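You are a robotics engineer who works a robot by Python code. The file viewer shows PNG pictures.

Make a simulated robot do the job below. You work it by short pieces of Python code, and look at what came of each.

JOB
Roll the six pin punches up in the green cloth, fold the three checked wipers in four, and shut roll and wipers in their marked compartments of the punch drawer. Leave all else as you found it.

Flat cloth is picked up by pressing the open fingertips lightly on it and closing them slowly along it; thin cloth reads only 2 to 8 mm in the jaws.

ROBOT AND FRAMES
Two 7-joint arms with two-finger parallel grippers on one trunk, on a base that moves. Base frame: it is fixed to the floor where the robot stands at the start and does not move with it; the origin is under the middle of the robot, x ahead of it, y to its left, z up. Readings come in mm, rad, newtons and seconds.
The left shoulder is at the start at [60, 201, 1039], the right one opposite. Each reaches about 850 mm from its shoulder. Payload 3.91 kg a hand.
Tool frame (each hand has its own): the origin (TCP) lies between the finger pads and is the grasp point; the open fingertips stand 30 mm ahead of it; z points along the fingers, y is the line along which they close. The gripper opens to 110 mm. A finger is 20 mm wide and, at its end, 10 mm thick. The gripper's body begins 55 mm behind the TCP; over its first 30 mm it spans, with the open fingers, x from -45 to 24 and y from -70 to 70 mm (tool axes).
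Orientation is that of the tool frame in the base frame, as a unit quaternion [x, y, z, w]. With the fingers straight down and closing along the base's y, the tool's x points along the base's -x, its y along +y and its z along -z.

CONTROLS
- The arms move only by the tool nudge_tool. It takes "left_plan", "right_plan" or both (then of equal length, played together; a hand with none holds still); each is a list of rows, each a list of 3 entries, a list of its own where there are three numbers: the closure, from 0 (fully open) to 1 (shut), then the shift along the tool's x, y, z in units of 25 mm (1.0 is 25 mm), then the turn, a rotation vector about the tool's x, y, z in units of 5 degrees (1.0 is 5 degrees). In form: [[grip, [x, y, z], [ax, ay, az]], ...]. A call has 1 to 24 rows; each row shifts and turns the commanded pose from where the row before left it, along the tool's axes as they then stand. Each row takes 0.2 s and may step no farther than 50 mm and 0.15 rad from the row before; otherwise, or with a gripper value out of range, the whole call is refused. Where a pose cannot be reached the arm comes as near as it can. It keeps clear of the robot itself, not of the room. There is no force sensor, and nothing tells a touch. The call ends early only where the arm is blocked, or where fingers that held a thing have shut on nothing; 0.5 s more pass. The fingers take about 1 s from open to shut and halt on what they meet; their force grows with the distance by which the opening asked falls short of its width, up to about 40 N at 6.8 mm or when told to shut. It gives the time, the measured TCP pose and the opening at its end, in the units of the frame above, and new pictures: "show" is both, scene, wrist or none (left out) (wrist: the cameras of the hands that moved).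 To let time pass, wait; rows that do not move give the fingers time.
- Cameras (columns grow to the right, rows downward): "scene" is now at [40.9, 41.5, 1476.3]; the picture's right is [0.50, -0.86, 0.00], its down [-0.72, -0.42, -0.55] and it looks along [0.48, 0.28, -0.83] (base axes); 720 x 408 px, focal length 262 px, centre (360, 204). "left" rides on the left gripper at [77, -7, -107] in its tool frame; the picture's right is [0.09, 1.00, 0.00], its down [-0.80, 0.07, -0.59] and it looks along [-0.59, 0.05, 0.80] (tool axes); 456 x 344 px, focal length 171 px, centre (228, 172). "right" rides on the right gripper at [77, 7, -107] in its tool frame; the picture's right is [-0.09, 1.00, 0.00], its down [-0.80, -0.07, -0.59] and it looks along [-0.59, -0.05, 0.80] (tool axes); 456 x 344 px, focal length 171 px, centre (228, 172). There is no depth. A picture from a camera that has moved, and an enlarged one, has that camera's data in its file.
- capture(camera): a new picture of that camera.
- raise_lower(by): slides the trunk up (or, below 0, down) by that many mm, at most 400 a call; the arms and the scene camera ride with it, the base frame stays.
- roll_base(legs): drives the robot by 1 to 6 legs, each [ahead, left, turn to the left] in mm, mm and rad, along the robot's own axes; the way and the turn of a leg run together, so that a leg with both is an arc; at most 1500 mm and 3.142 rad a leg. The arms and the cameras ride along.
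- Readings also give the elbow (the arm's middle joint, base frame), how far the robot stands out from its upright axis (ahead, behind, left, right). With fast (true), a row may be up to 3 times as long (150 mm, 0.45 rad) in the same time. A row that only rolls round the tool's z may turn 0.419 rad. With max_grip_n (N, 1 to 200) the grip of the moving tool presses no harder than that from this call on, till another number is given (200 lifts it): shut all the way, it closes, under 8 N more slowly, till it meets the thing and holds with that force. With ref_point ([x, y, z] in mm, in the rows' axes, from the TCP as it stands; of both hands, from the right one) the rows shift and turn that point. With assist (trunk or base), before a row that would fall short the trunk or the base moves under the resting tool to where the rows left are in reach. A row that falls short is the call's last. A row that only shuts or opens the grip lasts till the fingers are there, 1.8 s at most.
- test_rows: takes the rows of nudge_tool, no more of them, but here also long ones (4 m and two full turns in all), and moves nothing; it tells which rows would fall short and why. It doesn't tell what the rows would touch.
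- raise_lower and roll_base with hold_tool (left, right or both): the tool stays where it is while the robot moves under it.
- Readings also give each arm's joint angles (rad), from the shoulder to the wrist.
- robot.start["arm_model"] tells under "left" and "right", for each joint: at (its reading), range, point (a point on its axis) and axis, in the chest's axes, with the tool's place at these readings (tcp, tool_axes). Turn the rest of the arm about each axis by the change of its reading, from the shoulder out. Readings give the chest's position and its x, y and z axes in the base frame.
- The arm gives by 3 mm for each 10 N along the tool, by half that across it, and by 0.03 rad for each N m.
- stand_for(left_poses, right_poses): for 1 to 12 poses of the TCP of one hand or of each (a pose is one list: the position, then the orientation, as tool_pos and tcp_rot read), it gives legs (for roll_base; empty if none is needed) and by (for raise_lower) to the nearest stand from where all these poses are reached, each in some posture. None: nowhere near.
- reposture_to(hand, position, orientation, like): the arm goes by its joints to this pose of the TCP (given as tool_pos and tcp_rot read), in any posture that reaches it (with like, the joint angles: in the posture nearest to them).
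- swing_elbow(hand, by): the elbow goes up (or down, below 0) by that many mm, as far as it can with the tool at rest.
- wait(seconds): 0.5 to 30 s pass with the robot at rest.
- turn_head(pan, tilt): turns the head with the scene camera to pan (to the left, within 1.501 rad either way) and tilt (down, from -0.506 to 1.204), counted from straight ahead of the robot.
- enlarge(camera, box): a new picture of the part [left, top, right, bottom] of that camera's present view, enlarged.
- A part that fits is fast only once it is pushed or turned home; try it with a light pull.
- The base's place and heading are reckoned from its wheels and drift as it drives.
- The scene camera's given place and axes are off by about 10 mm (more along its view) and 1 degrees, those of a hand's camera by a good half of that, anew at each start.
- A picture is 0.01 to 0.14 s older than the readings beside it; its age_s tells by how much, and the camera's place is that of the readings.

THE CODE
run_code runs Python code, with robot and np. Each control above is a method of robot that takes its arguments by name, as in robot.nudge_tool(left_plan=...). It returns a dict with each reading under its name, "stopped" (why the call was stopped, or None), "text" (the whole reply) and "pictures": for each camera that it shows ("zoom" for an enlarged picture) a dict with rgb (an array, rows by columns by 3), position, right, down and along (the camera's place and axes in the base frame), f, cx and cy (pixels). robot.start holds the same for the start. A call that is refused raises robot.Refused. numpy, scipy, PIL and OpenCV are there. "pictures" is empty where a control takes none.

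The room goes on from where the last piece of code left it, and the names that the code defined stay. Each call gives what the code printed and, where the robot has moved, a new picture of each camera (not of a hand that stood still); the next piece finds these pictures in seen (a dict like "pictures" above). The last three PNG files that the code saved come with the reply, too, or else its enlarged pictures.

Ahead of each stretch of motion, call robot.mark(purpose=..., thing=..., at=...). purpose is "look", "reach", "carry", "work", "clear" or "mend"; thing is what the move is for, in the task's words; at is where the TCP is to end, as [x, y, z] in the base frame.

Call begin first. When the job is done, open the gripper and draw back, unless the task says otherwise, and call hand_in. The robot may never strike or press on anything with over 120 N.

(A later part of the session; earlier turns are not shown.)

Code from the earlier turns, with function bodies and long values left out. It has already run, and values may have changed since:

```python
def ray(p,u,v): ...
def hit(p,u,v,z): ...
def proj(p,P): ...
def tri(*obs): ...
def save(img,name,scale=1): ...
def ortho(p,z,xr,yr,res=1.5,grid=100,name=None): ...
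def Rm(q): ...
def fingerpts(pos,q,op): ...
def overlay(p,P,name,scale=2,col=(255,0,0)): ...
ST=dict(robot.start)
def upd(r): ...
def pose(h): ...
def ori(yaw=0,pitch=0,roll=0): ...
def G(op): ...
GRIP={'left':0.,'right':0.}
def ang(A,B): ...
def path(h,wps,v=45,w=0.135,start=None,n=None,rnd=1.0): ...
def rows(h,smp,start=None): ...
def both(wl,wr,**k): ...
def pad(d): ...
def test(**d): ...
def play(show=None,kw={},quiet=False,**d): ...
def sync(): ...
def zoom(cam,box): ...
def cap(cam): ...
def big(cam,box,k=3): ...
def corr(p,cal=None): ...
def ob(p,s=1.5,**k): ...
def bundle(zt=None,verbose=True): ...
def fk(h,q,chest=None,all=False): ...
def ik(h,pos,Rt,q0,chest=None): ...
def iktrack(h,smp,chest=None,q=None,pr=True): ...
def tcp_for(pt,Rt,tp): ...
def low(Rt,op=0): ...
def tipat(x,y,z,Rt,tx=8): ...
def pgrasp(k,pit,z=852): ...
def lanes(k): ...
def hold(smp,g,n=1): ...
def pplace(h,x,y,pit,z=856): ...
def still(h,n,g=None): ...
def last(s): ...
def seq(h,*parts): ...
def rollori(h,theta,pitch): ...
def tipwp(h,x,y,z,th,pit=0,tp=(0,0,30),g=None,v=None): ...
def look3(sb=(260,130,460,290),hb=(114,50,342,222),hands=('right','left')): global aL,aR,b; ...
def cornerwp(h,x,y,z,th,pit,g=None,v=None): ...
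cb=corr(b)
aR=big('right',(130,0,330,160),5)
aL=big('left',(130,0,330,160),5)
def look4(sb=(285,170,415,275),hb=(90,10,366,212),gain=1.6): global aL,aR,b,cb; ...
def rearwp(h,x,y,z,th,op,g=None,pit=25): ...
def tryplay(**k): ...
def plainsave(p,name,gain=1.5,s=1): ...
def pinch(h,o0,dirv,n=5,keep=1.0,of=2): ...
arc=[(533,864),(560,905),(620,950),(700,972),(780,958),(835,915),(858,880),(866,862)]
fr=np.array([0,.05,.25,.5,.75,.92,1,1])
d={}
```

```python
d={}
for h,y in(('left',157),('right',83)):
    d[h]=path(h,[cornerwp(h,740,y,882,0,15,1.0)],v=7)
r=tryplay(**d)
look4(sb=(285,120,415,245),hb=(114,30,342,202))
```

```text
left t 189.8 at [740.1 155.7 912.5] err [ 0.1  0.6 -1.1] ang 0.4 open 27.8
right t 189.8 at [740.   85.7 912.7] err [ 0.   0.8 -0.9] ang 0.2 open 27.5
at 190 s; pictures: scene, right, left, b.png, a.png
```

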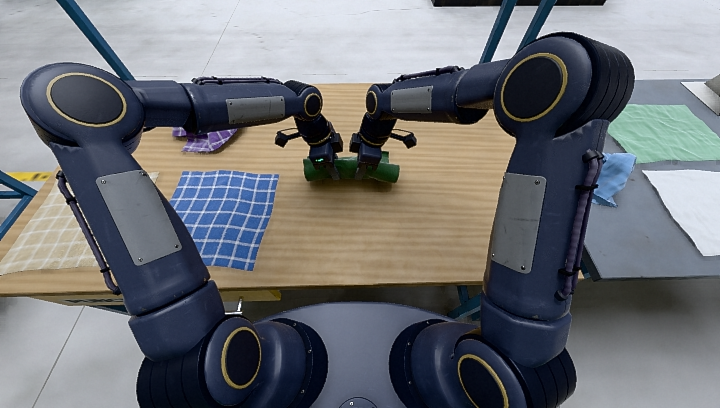

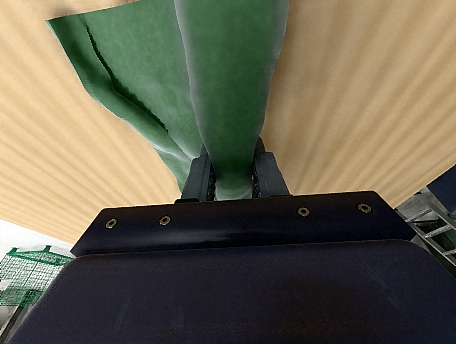

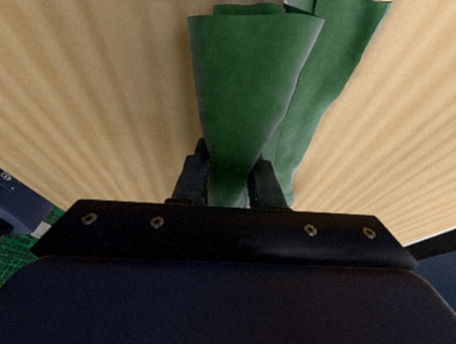

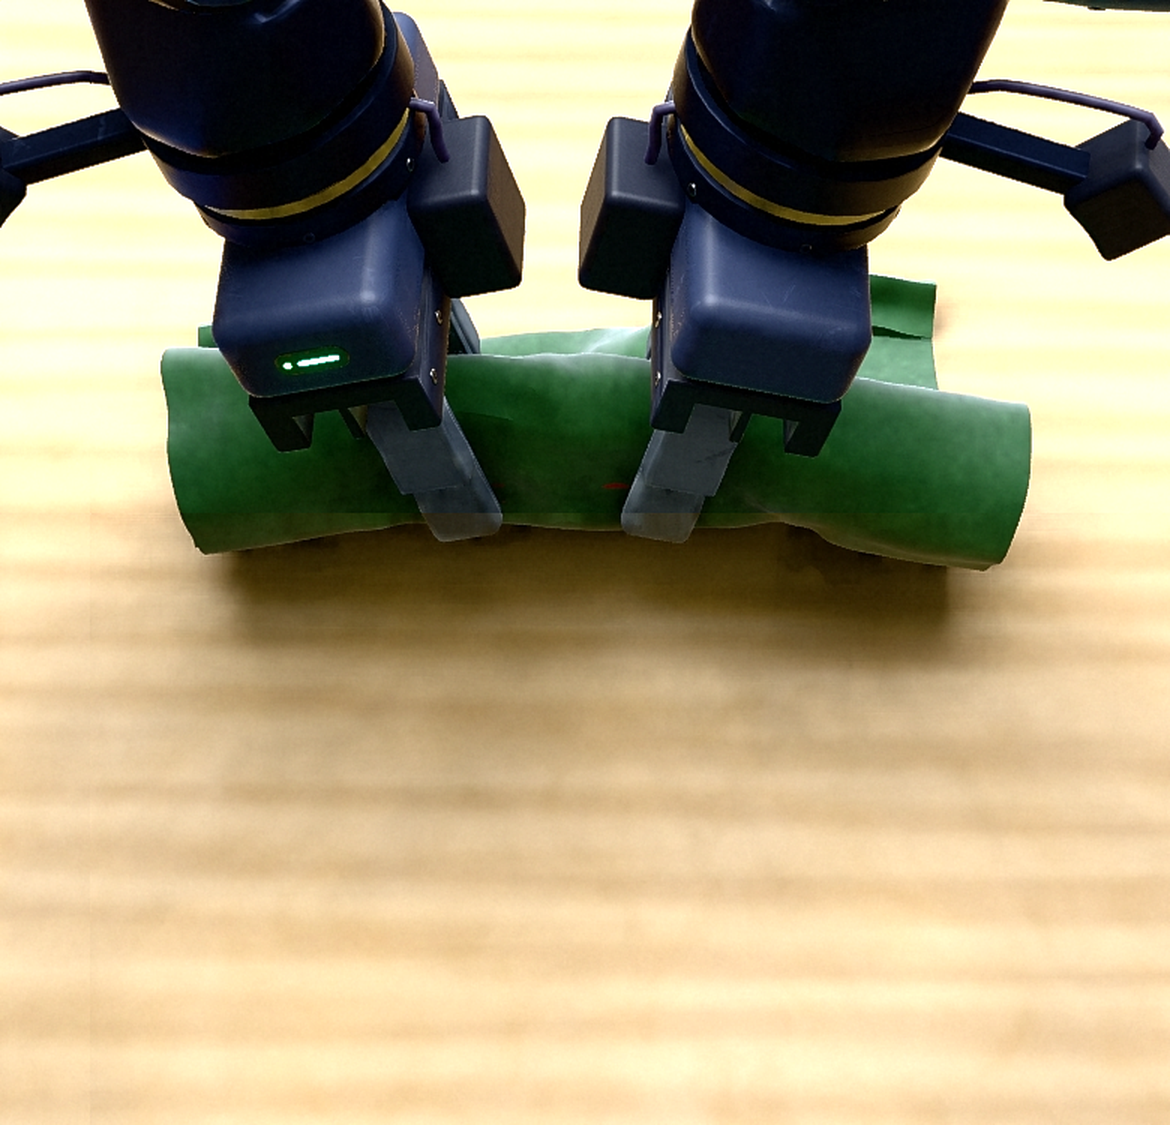

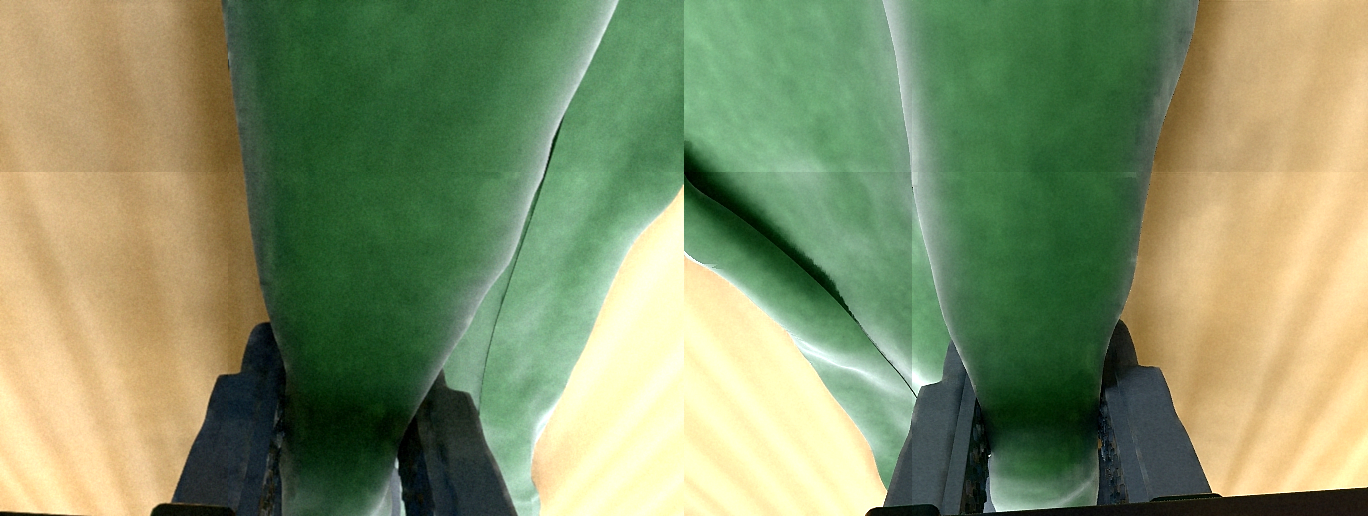

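```python
robot.mark(purpose='work',thing='green cloth roll',at=list(cornerwp('right',640,83,1000,0,15)[0]))
d={}
for h,y in(('left',157),('right',83)):
    d[h]=path(h,[cornerwp(h,700,y,930,0,15,1.0),cornerwp(h,650,y,998,0,15,1.0)],v=18)
test(**d);r=tryplay(**d)
look4(sb=(265,120,435,275),hb=(60,0,396,222))
plainsave(aL,'c.png');plainsave(aR,'a.png')
```

```text
10 rows; every row is in reach
left t 192.3 at [ 650.1  155.7 1029.6] err [0.1 0.6 0. ] ang 0.3 open 27.8
right t 192.3 at [ 649.8   85.5 1029.5] err [-0.2  0.6 -0.1] ang 0.3 open 27.5
at 193 s; pictures: scene, right, left, b.png, c.png, a.png
```

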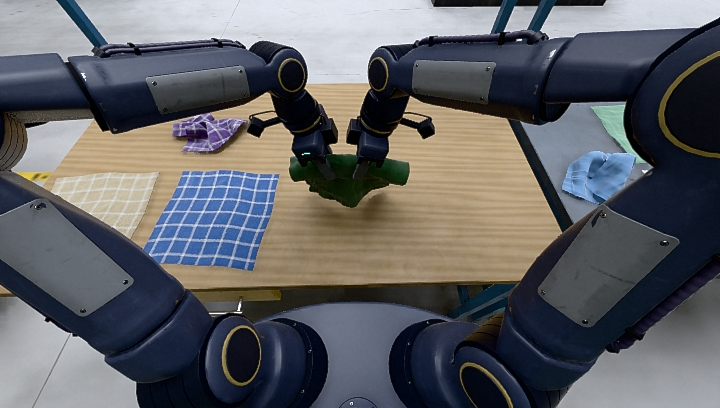

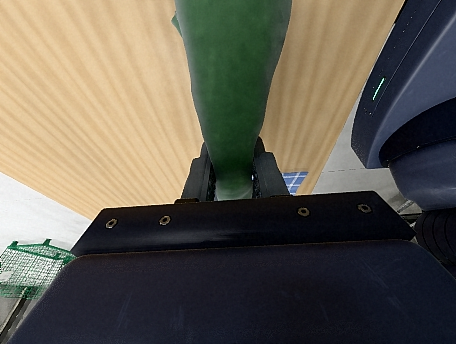

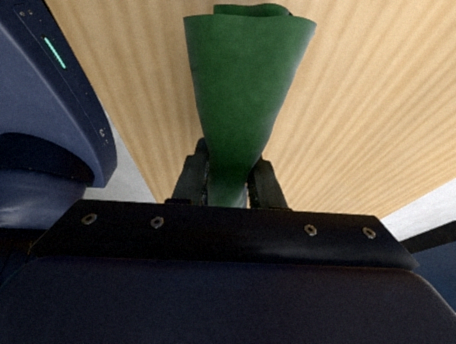

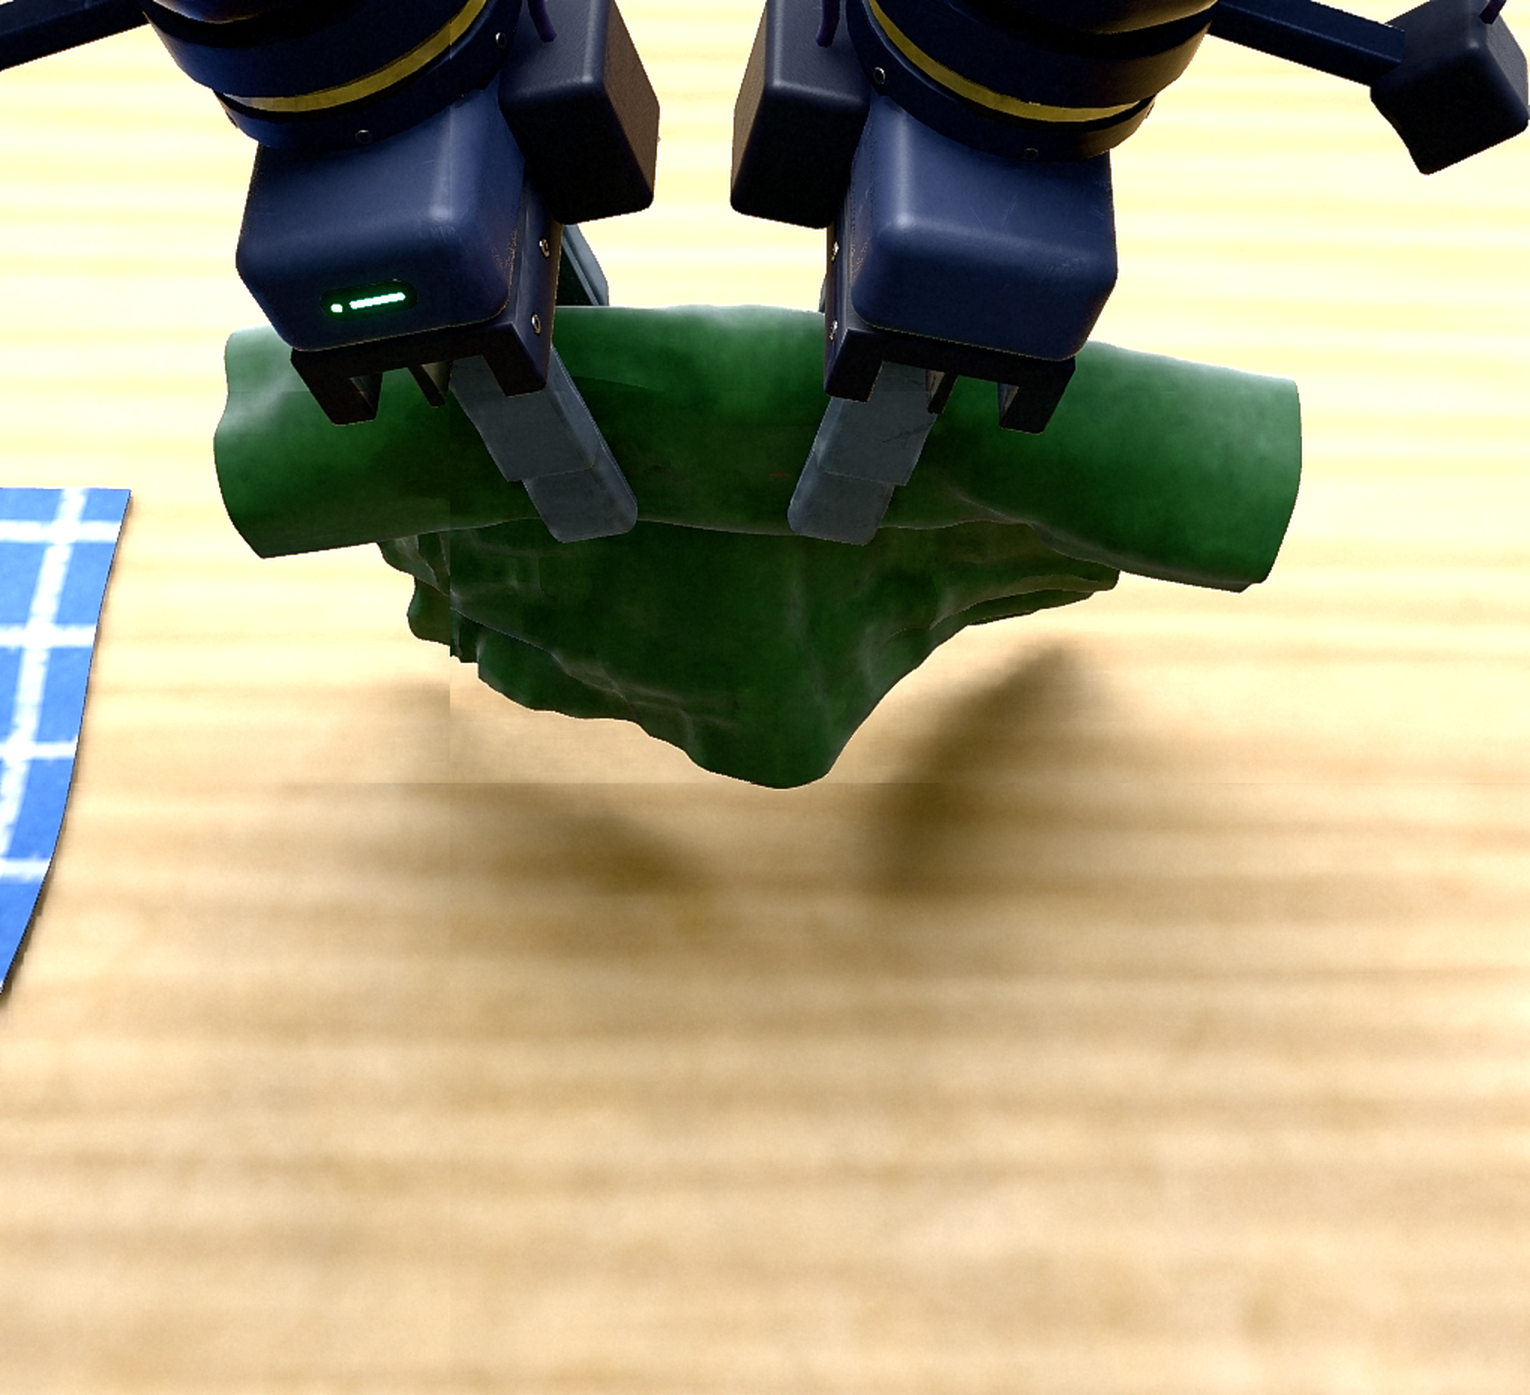

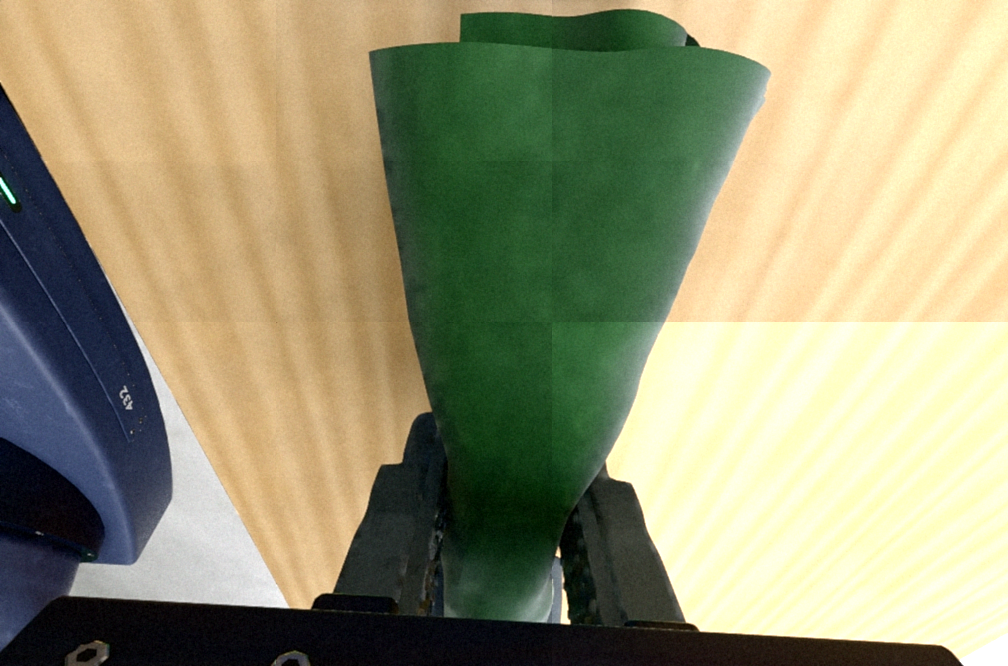

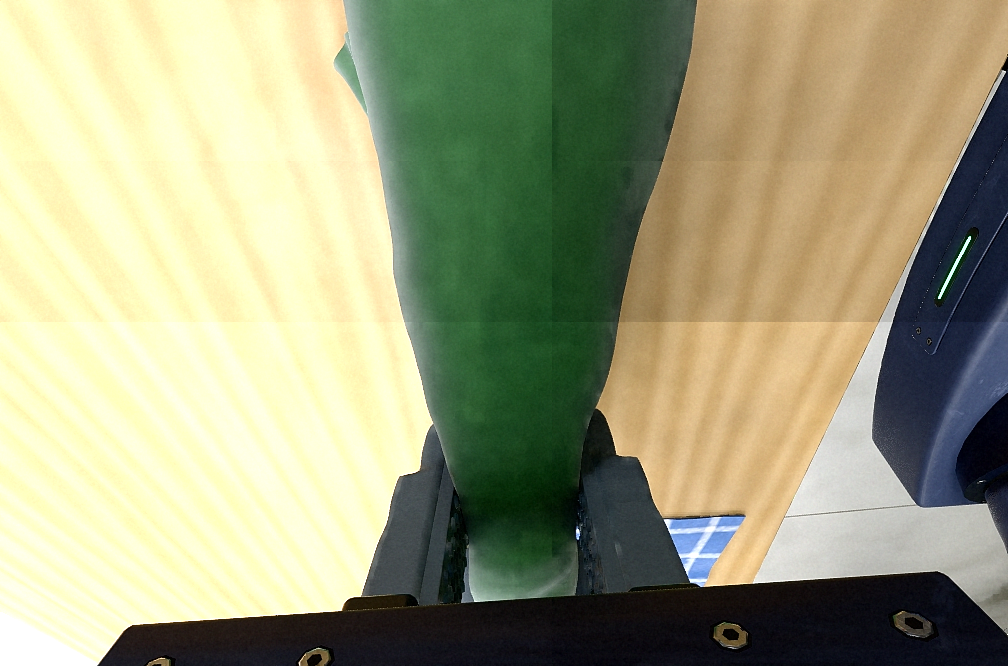

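```python
robot.mark(purpose='work',thing='green cloth roll',at=list(cornerwp('right',800,83,862,0,15)[0]))
d={}
for h,y in(('left',157),('right',83)):
    d[h]=path(h,[cornerwp(h,x,y,z,0,15,1.0) for x,z in[(652,965),(675,925),(715,890),(760,870),(800,862)]],v=17)
test(**d);r=tryplay(**d)
look4(sb=(265,120,435,245),hb=(60,0,396,222))
plainsave(aL,'c.png');plainsave(aR,'a.png')
```

```text
15 rows; every row is in reach
left t 196.7 at [800.1 155.9 893.7] err [0.1 0.8 0.1] ang 0.2 open 27.8
right t 196.7 at [800.   85.6 893.3] err [ 0.   0.7 -0.3] ang 0.2 open 27.5
at 197 s; pictures: scene, right, left, b.png, c.png, a.png
```

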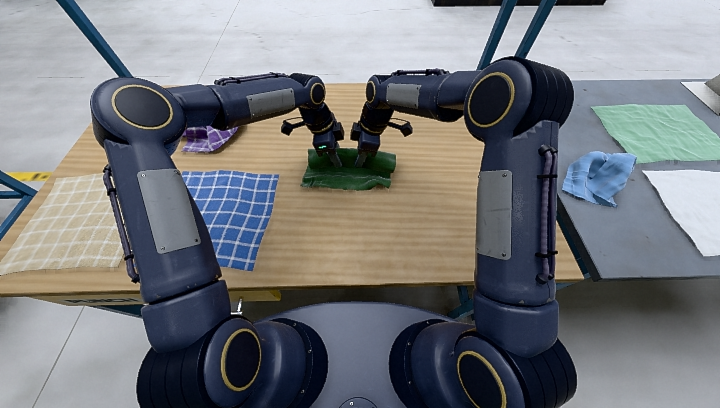

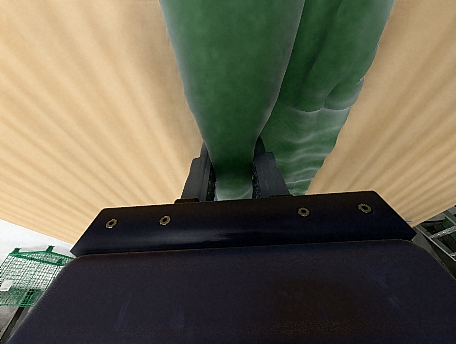

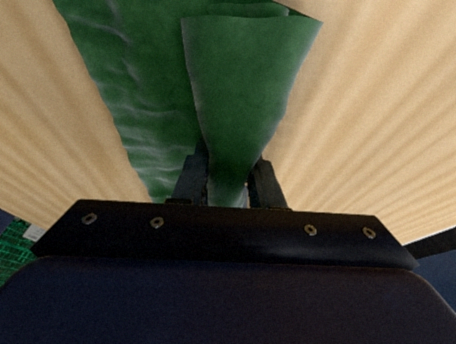

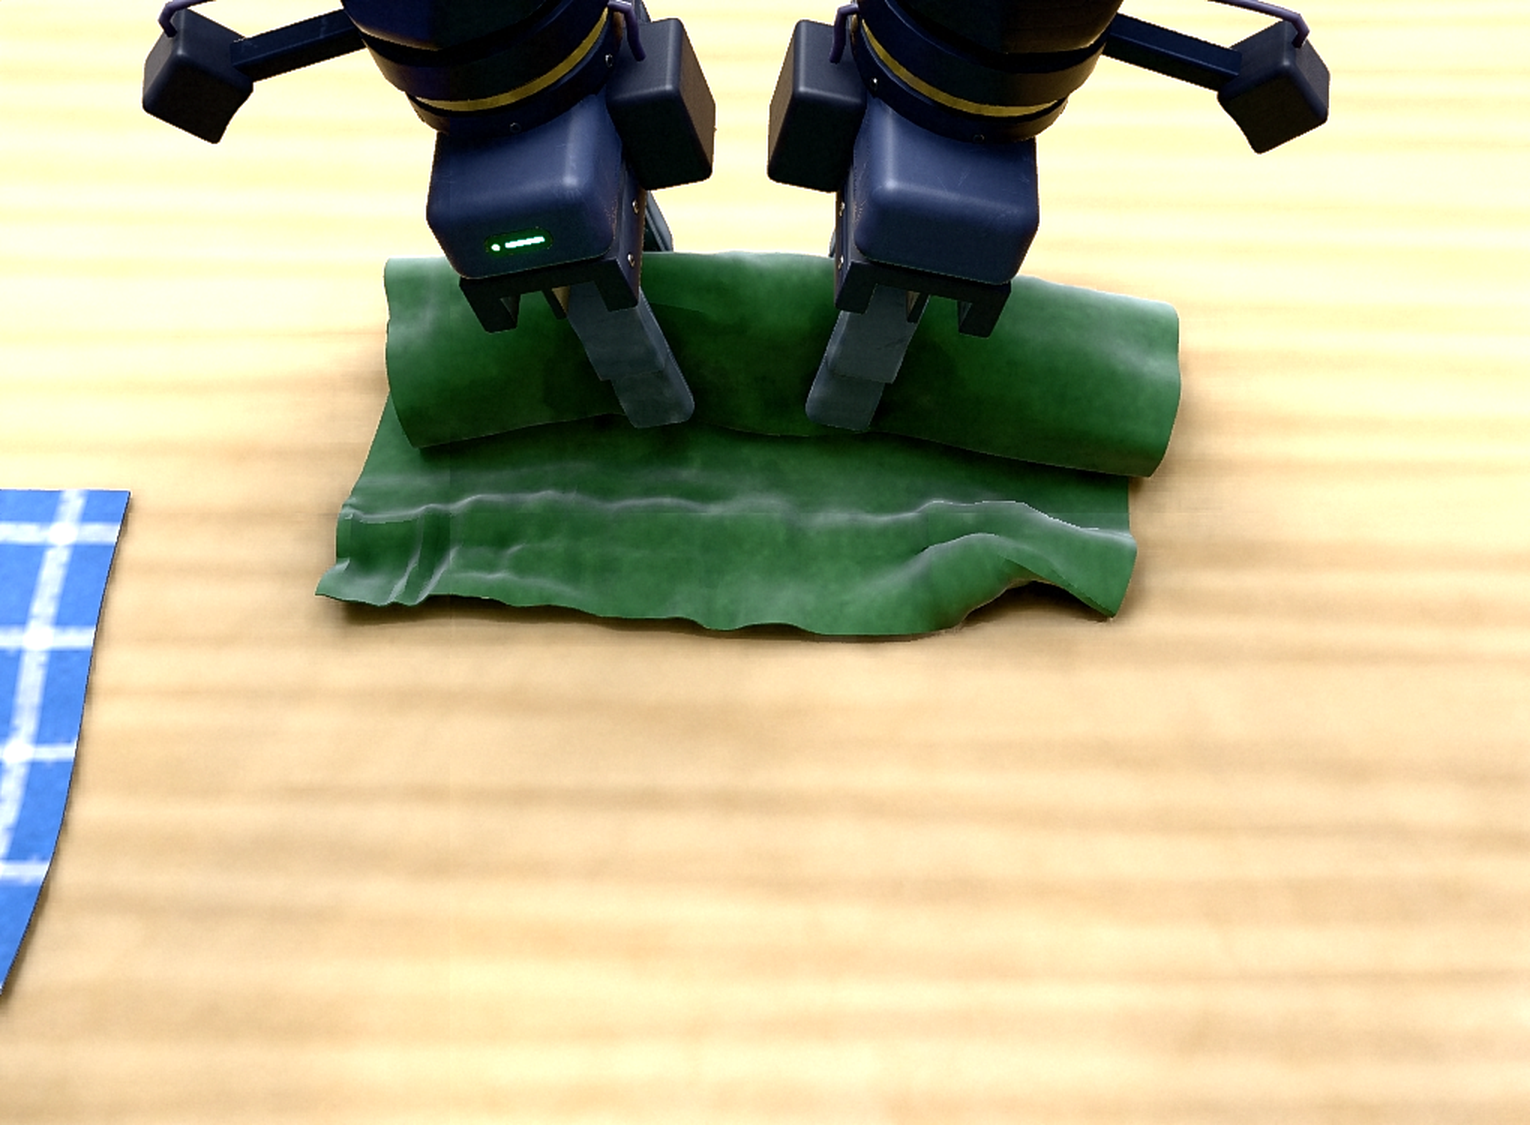

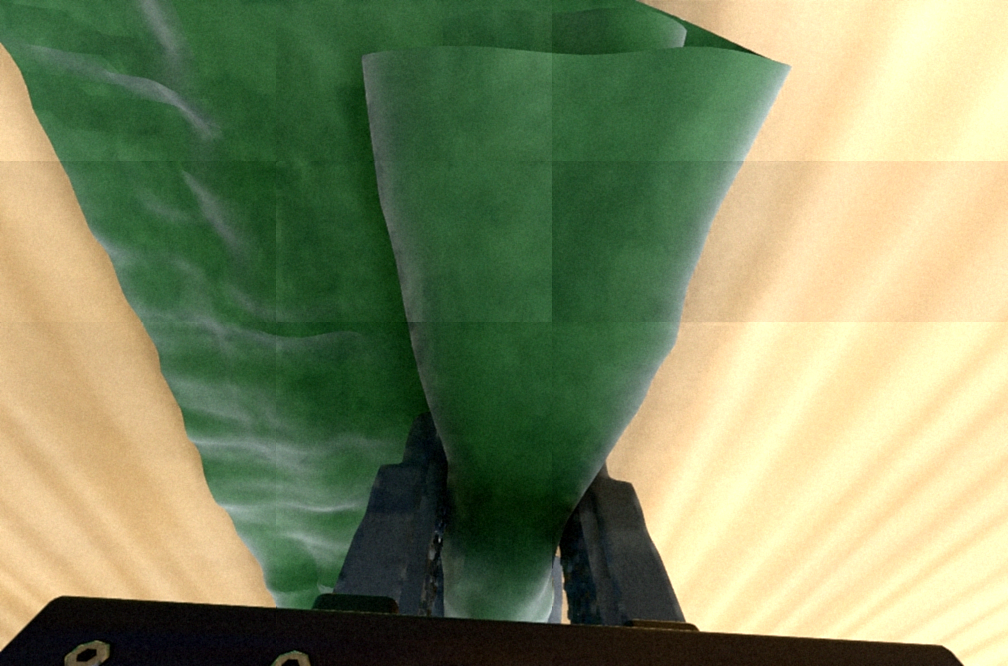

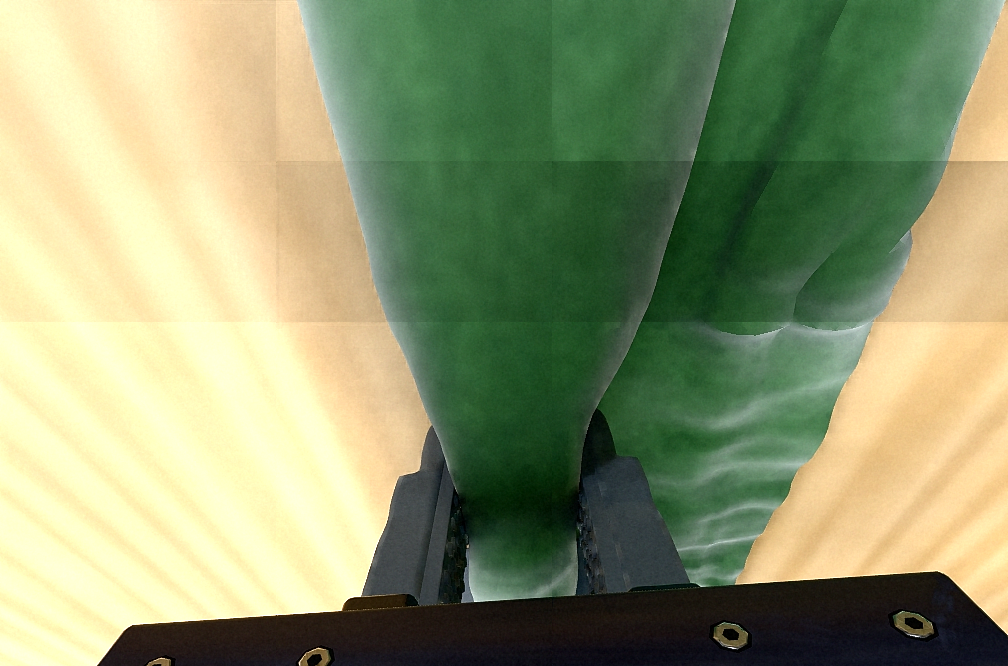

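```python
import inspect
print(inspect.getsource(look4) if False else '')
for h in ('left','right'):
    print(h, pose(h))
print(GRIP)
print({k:ST[k] for k in ST if k not in ('pictures','text')})
look4()
```

```text
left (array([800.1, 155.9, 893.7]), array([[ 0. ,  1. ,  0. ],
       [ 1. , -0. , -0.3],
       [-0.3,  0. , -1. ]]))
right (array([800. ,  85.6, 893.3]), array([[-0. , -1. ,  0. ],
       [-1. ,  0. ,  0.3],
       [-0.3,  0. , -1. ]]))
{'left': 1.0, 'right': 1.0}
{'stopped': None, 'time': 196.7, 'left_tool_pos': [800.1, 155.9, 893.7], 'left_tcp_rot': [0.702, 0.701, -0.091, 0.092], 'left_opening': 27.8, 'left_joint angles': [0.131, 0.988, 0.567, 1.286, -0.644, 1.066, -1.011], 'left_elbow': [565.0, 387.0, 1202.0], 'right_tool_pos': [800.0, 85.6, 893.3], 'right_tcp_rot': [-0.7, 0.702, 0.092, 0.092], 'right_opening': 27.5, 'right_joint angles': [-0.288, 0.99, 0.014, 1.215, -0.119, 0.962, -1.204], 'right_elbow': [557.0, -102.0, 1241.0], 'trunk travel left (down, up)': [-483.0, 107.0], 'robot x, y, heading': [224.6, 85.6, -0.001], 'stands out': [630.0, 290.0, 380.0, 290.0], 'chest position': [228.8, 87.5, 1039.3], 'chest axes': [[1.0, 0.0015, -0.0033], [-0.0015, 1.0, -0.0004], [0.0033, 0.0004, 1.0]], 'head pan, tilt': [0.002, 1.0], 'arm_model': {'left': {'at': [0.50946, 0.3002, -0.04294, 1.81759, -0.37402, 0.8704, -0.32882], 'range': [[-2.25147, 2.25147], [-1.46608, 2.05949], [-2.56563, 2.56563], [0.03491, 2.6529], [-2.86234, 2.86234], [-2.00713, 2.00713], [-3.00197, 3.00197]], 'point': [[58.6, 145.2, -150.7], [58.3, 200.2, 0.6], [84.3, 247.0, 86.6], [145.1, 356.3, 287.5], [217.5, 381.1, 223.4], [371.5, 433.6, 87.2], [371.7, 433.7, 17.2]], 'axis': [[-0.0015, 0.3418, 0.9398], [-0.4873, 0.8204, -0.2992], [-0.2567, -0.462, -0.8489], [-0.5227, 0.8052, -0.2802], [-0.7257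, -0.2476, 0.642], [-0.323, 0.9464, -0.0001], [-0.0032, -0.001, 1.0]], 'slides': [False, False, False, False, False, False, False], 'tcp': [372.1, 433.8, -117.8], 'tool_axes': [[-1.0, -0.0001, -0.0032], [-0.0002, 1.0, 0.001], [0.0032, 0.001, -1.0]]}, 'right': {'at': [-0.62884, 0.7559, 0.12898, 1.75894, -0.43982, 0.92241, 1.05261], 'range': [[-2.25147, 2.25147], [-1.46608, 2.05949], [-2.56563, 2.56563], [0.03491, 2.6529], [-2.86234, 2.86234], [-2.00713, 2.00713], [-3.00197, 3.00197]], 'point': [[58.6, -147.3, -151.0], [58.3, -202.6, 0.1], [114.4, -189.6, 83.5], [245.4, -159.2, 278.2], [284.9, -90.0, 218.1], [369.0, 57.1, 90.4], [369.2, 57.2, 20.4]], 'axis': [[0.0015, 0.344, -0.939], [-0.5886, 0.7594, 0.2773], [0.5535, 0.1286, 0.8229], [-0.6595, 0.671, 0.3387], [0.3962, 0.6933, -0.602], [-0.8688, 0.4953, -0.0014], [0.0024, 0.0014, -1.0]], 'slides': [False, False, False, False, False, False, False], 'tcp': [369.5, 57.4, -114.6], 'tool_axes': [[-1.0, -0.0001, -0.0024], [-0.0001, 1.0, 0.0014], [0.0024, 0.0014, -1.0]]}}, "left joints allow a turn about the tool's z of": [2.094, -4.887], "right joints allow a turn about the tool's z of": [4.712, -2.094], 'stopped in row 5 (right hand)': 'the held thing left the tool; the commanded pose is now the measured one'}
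at 197 s; pictures: b.png, a.png
```

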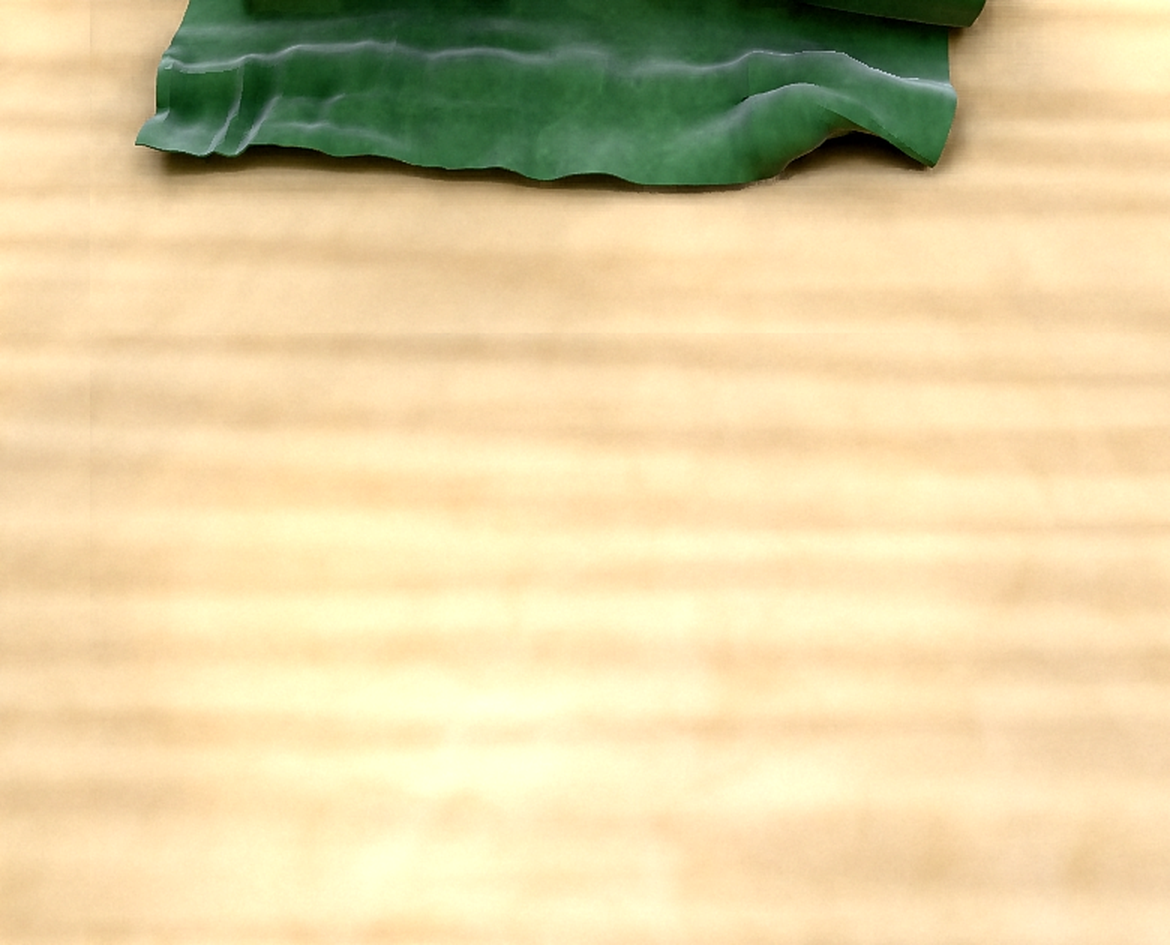

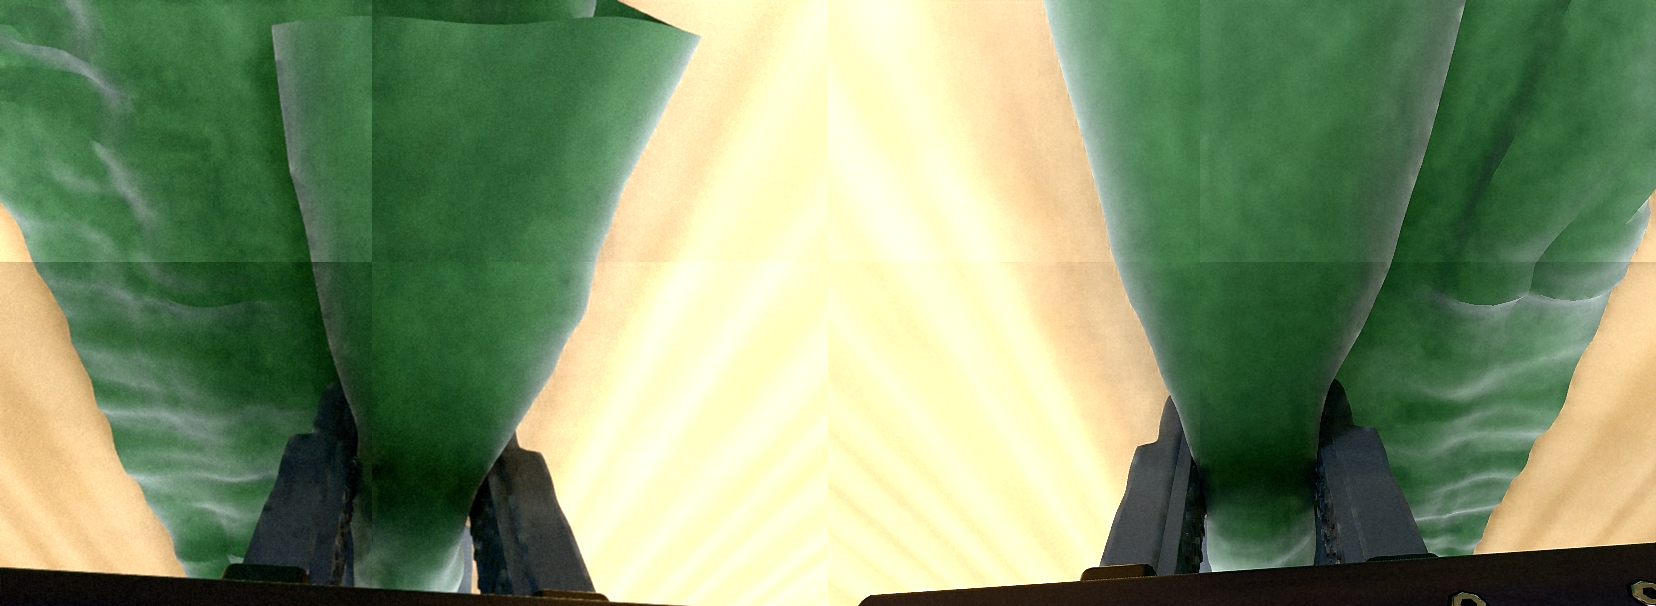

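```python
s=cap('scene')
plainsave(s['rgb'],'s.png') if False else None
```

```text
at 197 s; pictures: none, as the robot has not moved
```

```python
s=big('scene',(120,0,600,300),3)
plainsave(s,'s.png',1.4)
```

```text
at 197 s; pictures: s.png
```

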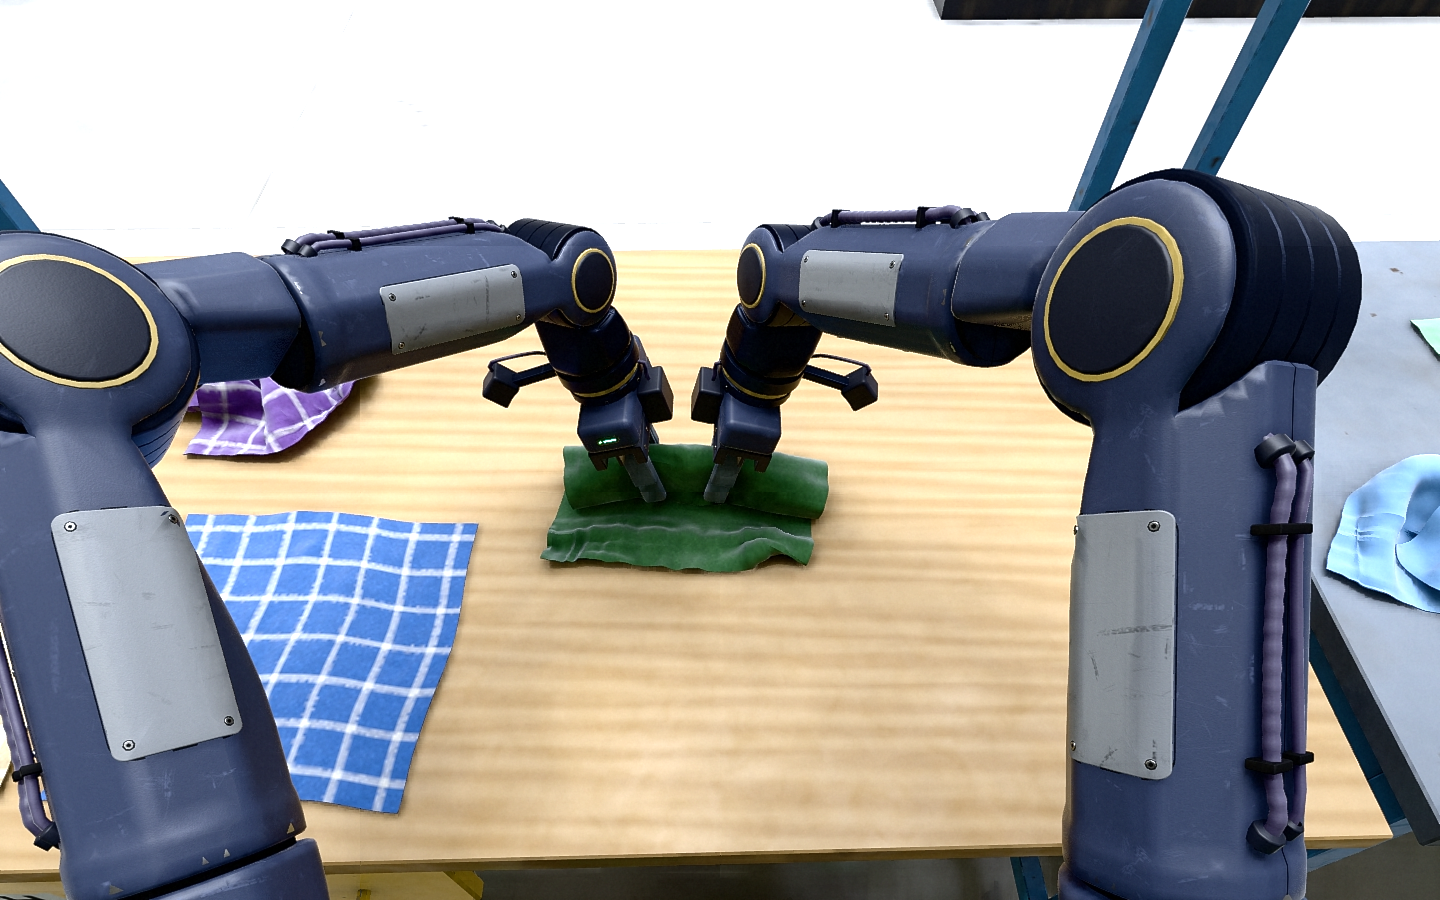

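```python
b=big('scene',(290,130,410,200),6);save((b['rgb']*2.0).clip(0,255),'b.png',2);cb=corr(b)
L=cap('left');Rr_=cap('right')
save((np.hstack([L['rgb'],Rr_['rgb']])*1.7).clip(0,255),'a.png',1.8)
o=ortho(cb,851,(670,860),(-40,280),0.3,grid=20,name='c.png')
```

```text
at 197 s; pictures: b.png, a.png, c.png
```

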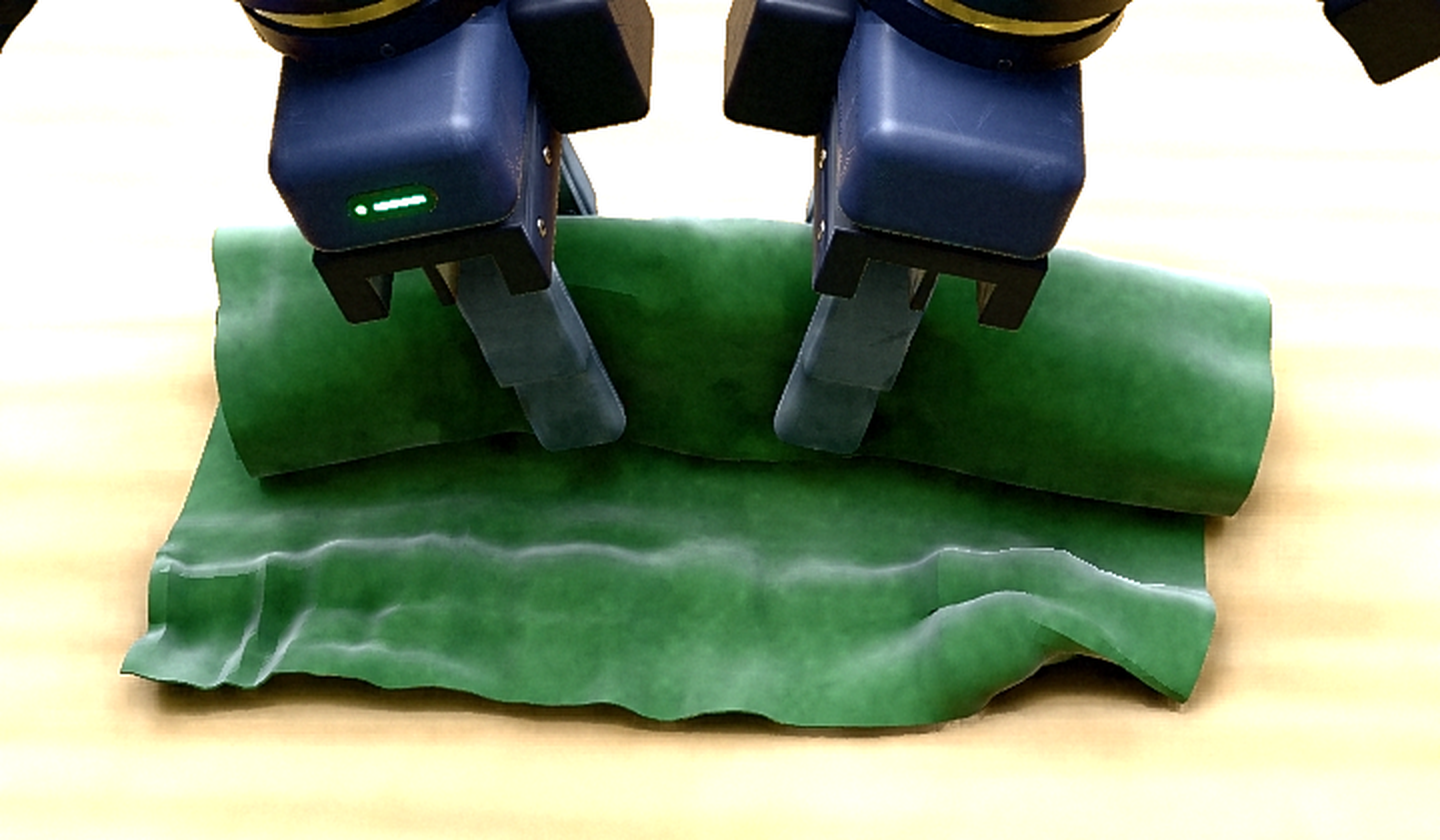

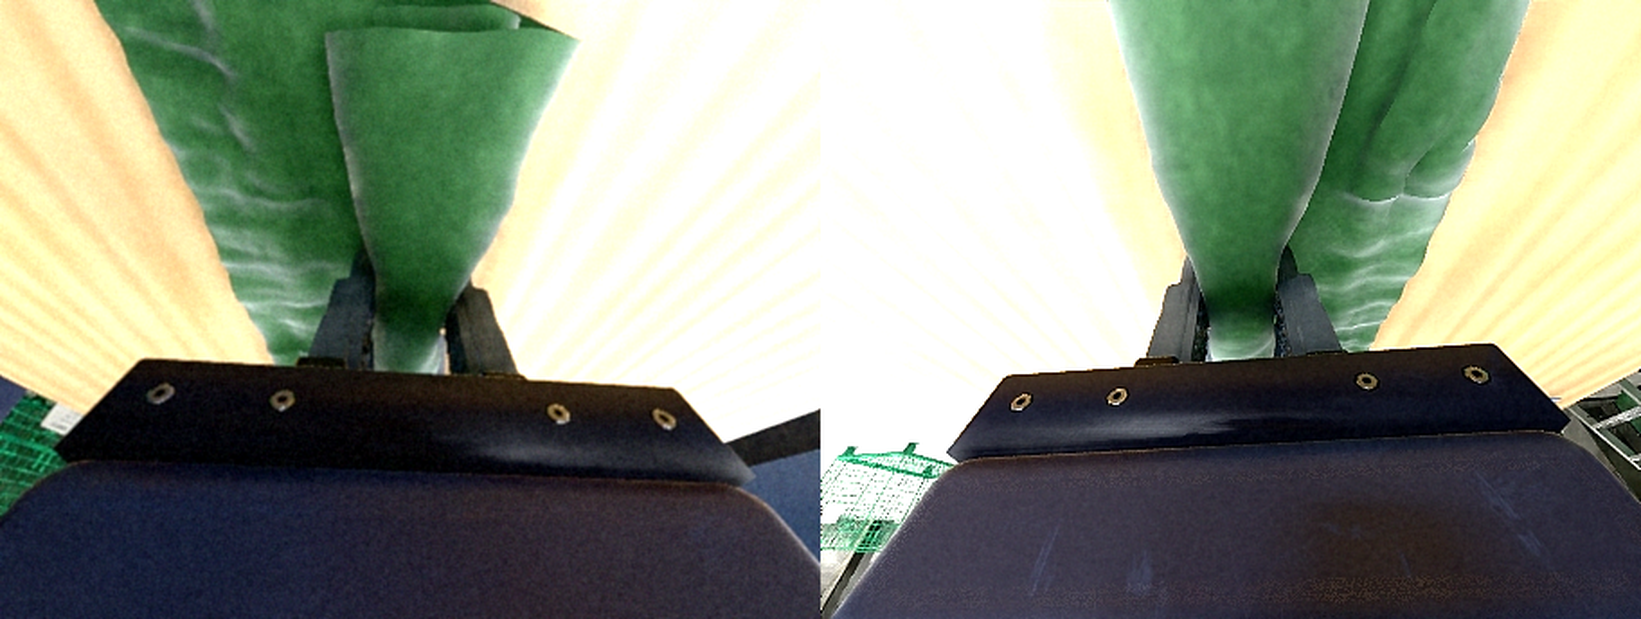

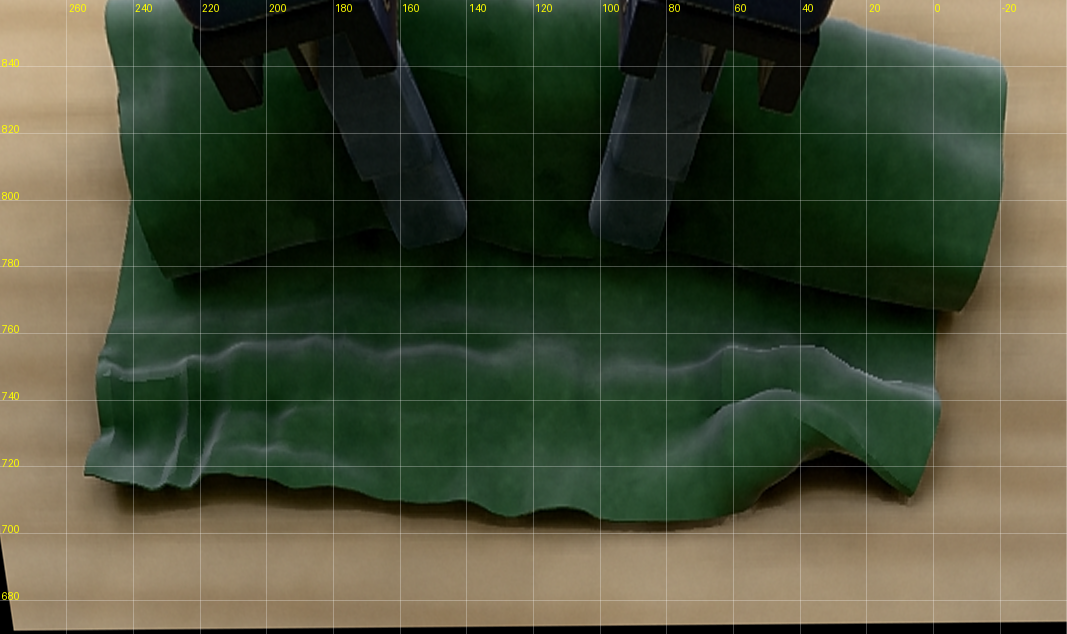

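```python
YC={'left':157,'right':83}
def fwp(h,x,z,th,op,which='near',y=None,pit=15,g=None,v=None):
    """waypoint by the outer tip corner of the near / far finger (closing along x)"""
    s=(-1 if h=='left' else 1)*(1 if which=='near' else -1)
    return tipwp(h,x,YC[h] if y is None else y,z,th,pit,(10,s*(op/2+10),30),G(op) if g is None else g,v)
def cwp(h,x,z,th,d=21,y=None,pit=15,g=None,v=None):
    """waypoint by the roll centre (x,z), d short of the lowest tip corner"""
    t=np.radians(th)
    return cornerwp(h,x+d*np.sin(t),YC[h] if y is None else y,z-d*np.cos(t),th,pit,g,v)
pl={}
for h in('left','right'):
    s=[cwp(h,800,883+2*i/7,42*i/7,g=1.0) for i in range(1,8)]
    pl[h]=s
    print(s[-1][0], fwp(h,796.4,853.5,42,27.6)[0])
test(**pl)
for h in pl: iktrack(h,pl[h])
```

```text
[792.9 155.1 892.9] [793.  155.1 892.9]
[792.9  84.9 892.9] [793.   84.9 892.9]
7 rows; every row is in reach
left q [0.16, 0.81, 0.46, 1.89, -2.15, 0.44, 0.3] err 0.1 margin 0.71 elbow [ 529.1  403.4 1244.9]
right q [-0.71, 0.9, -0.47, 1.81, -0.21, -0.16, -1.06] err 0.0 margin 0.84 elbow [ 489.3  -24.4 1294.7]
at 197 s; pictures: scene
```

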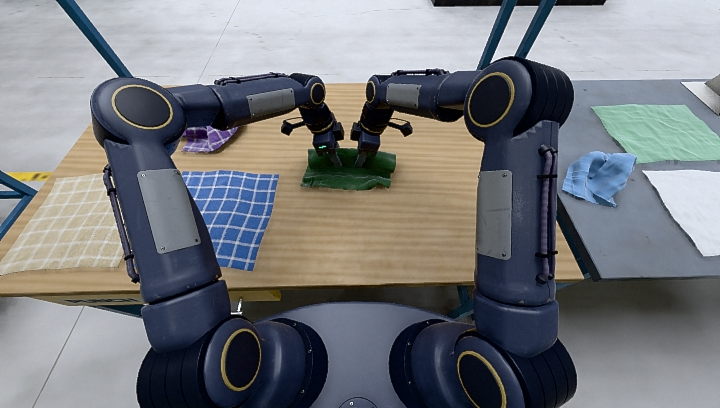

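```python
for h in('left','right'):
    s=pl[h]
    for i in range(1,7):
        f=i/6
        s.append(fwp(h,796.4-31*f,853.8+0.8*f,42,29+20*f))
    s.append(s[-1])
robot.mark(purpose='work',thing='green cloth with the six pin punches',at=[float(v) for v in pl['right'][-1][0]])
play(**pl)
def look5(sb=(290,135,410,205),g=1.9):
    global b,cb,aL,aR
    b=big('scene',sb,6);save((b['rgb']*g).clip(0,255),'b.png',2);cb=corr(b)
    aL=big('left',(60,0,400,230),2);aR=big('right',(60,0,400,230),2)
    save((np.hstack([aL['rgb'],aR['rgb']])*1.6).clip(0,255),'a.png',1.2)
look5()
```

```text
left t 200.1 at [770.2 155.8 901.3] err [0.3 0.7 0.2] ang 0.1 open 48.8
right t 200.1 at [769.9  85.5 901.3] err [-0.   0.6  0.2] ang 0.3 open 49.5
at 200 s; pictures: scene, right, left, b.png, a.png
```

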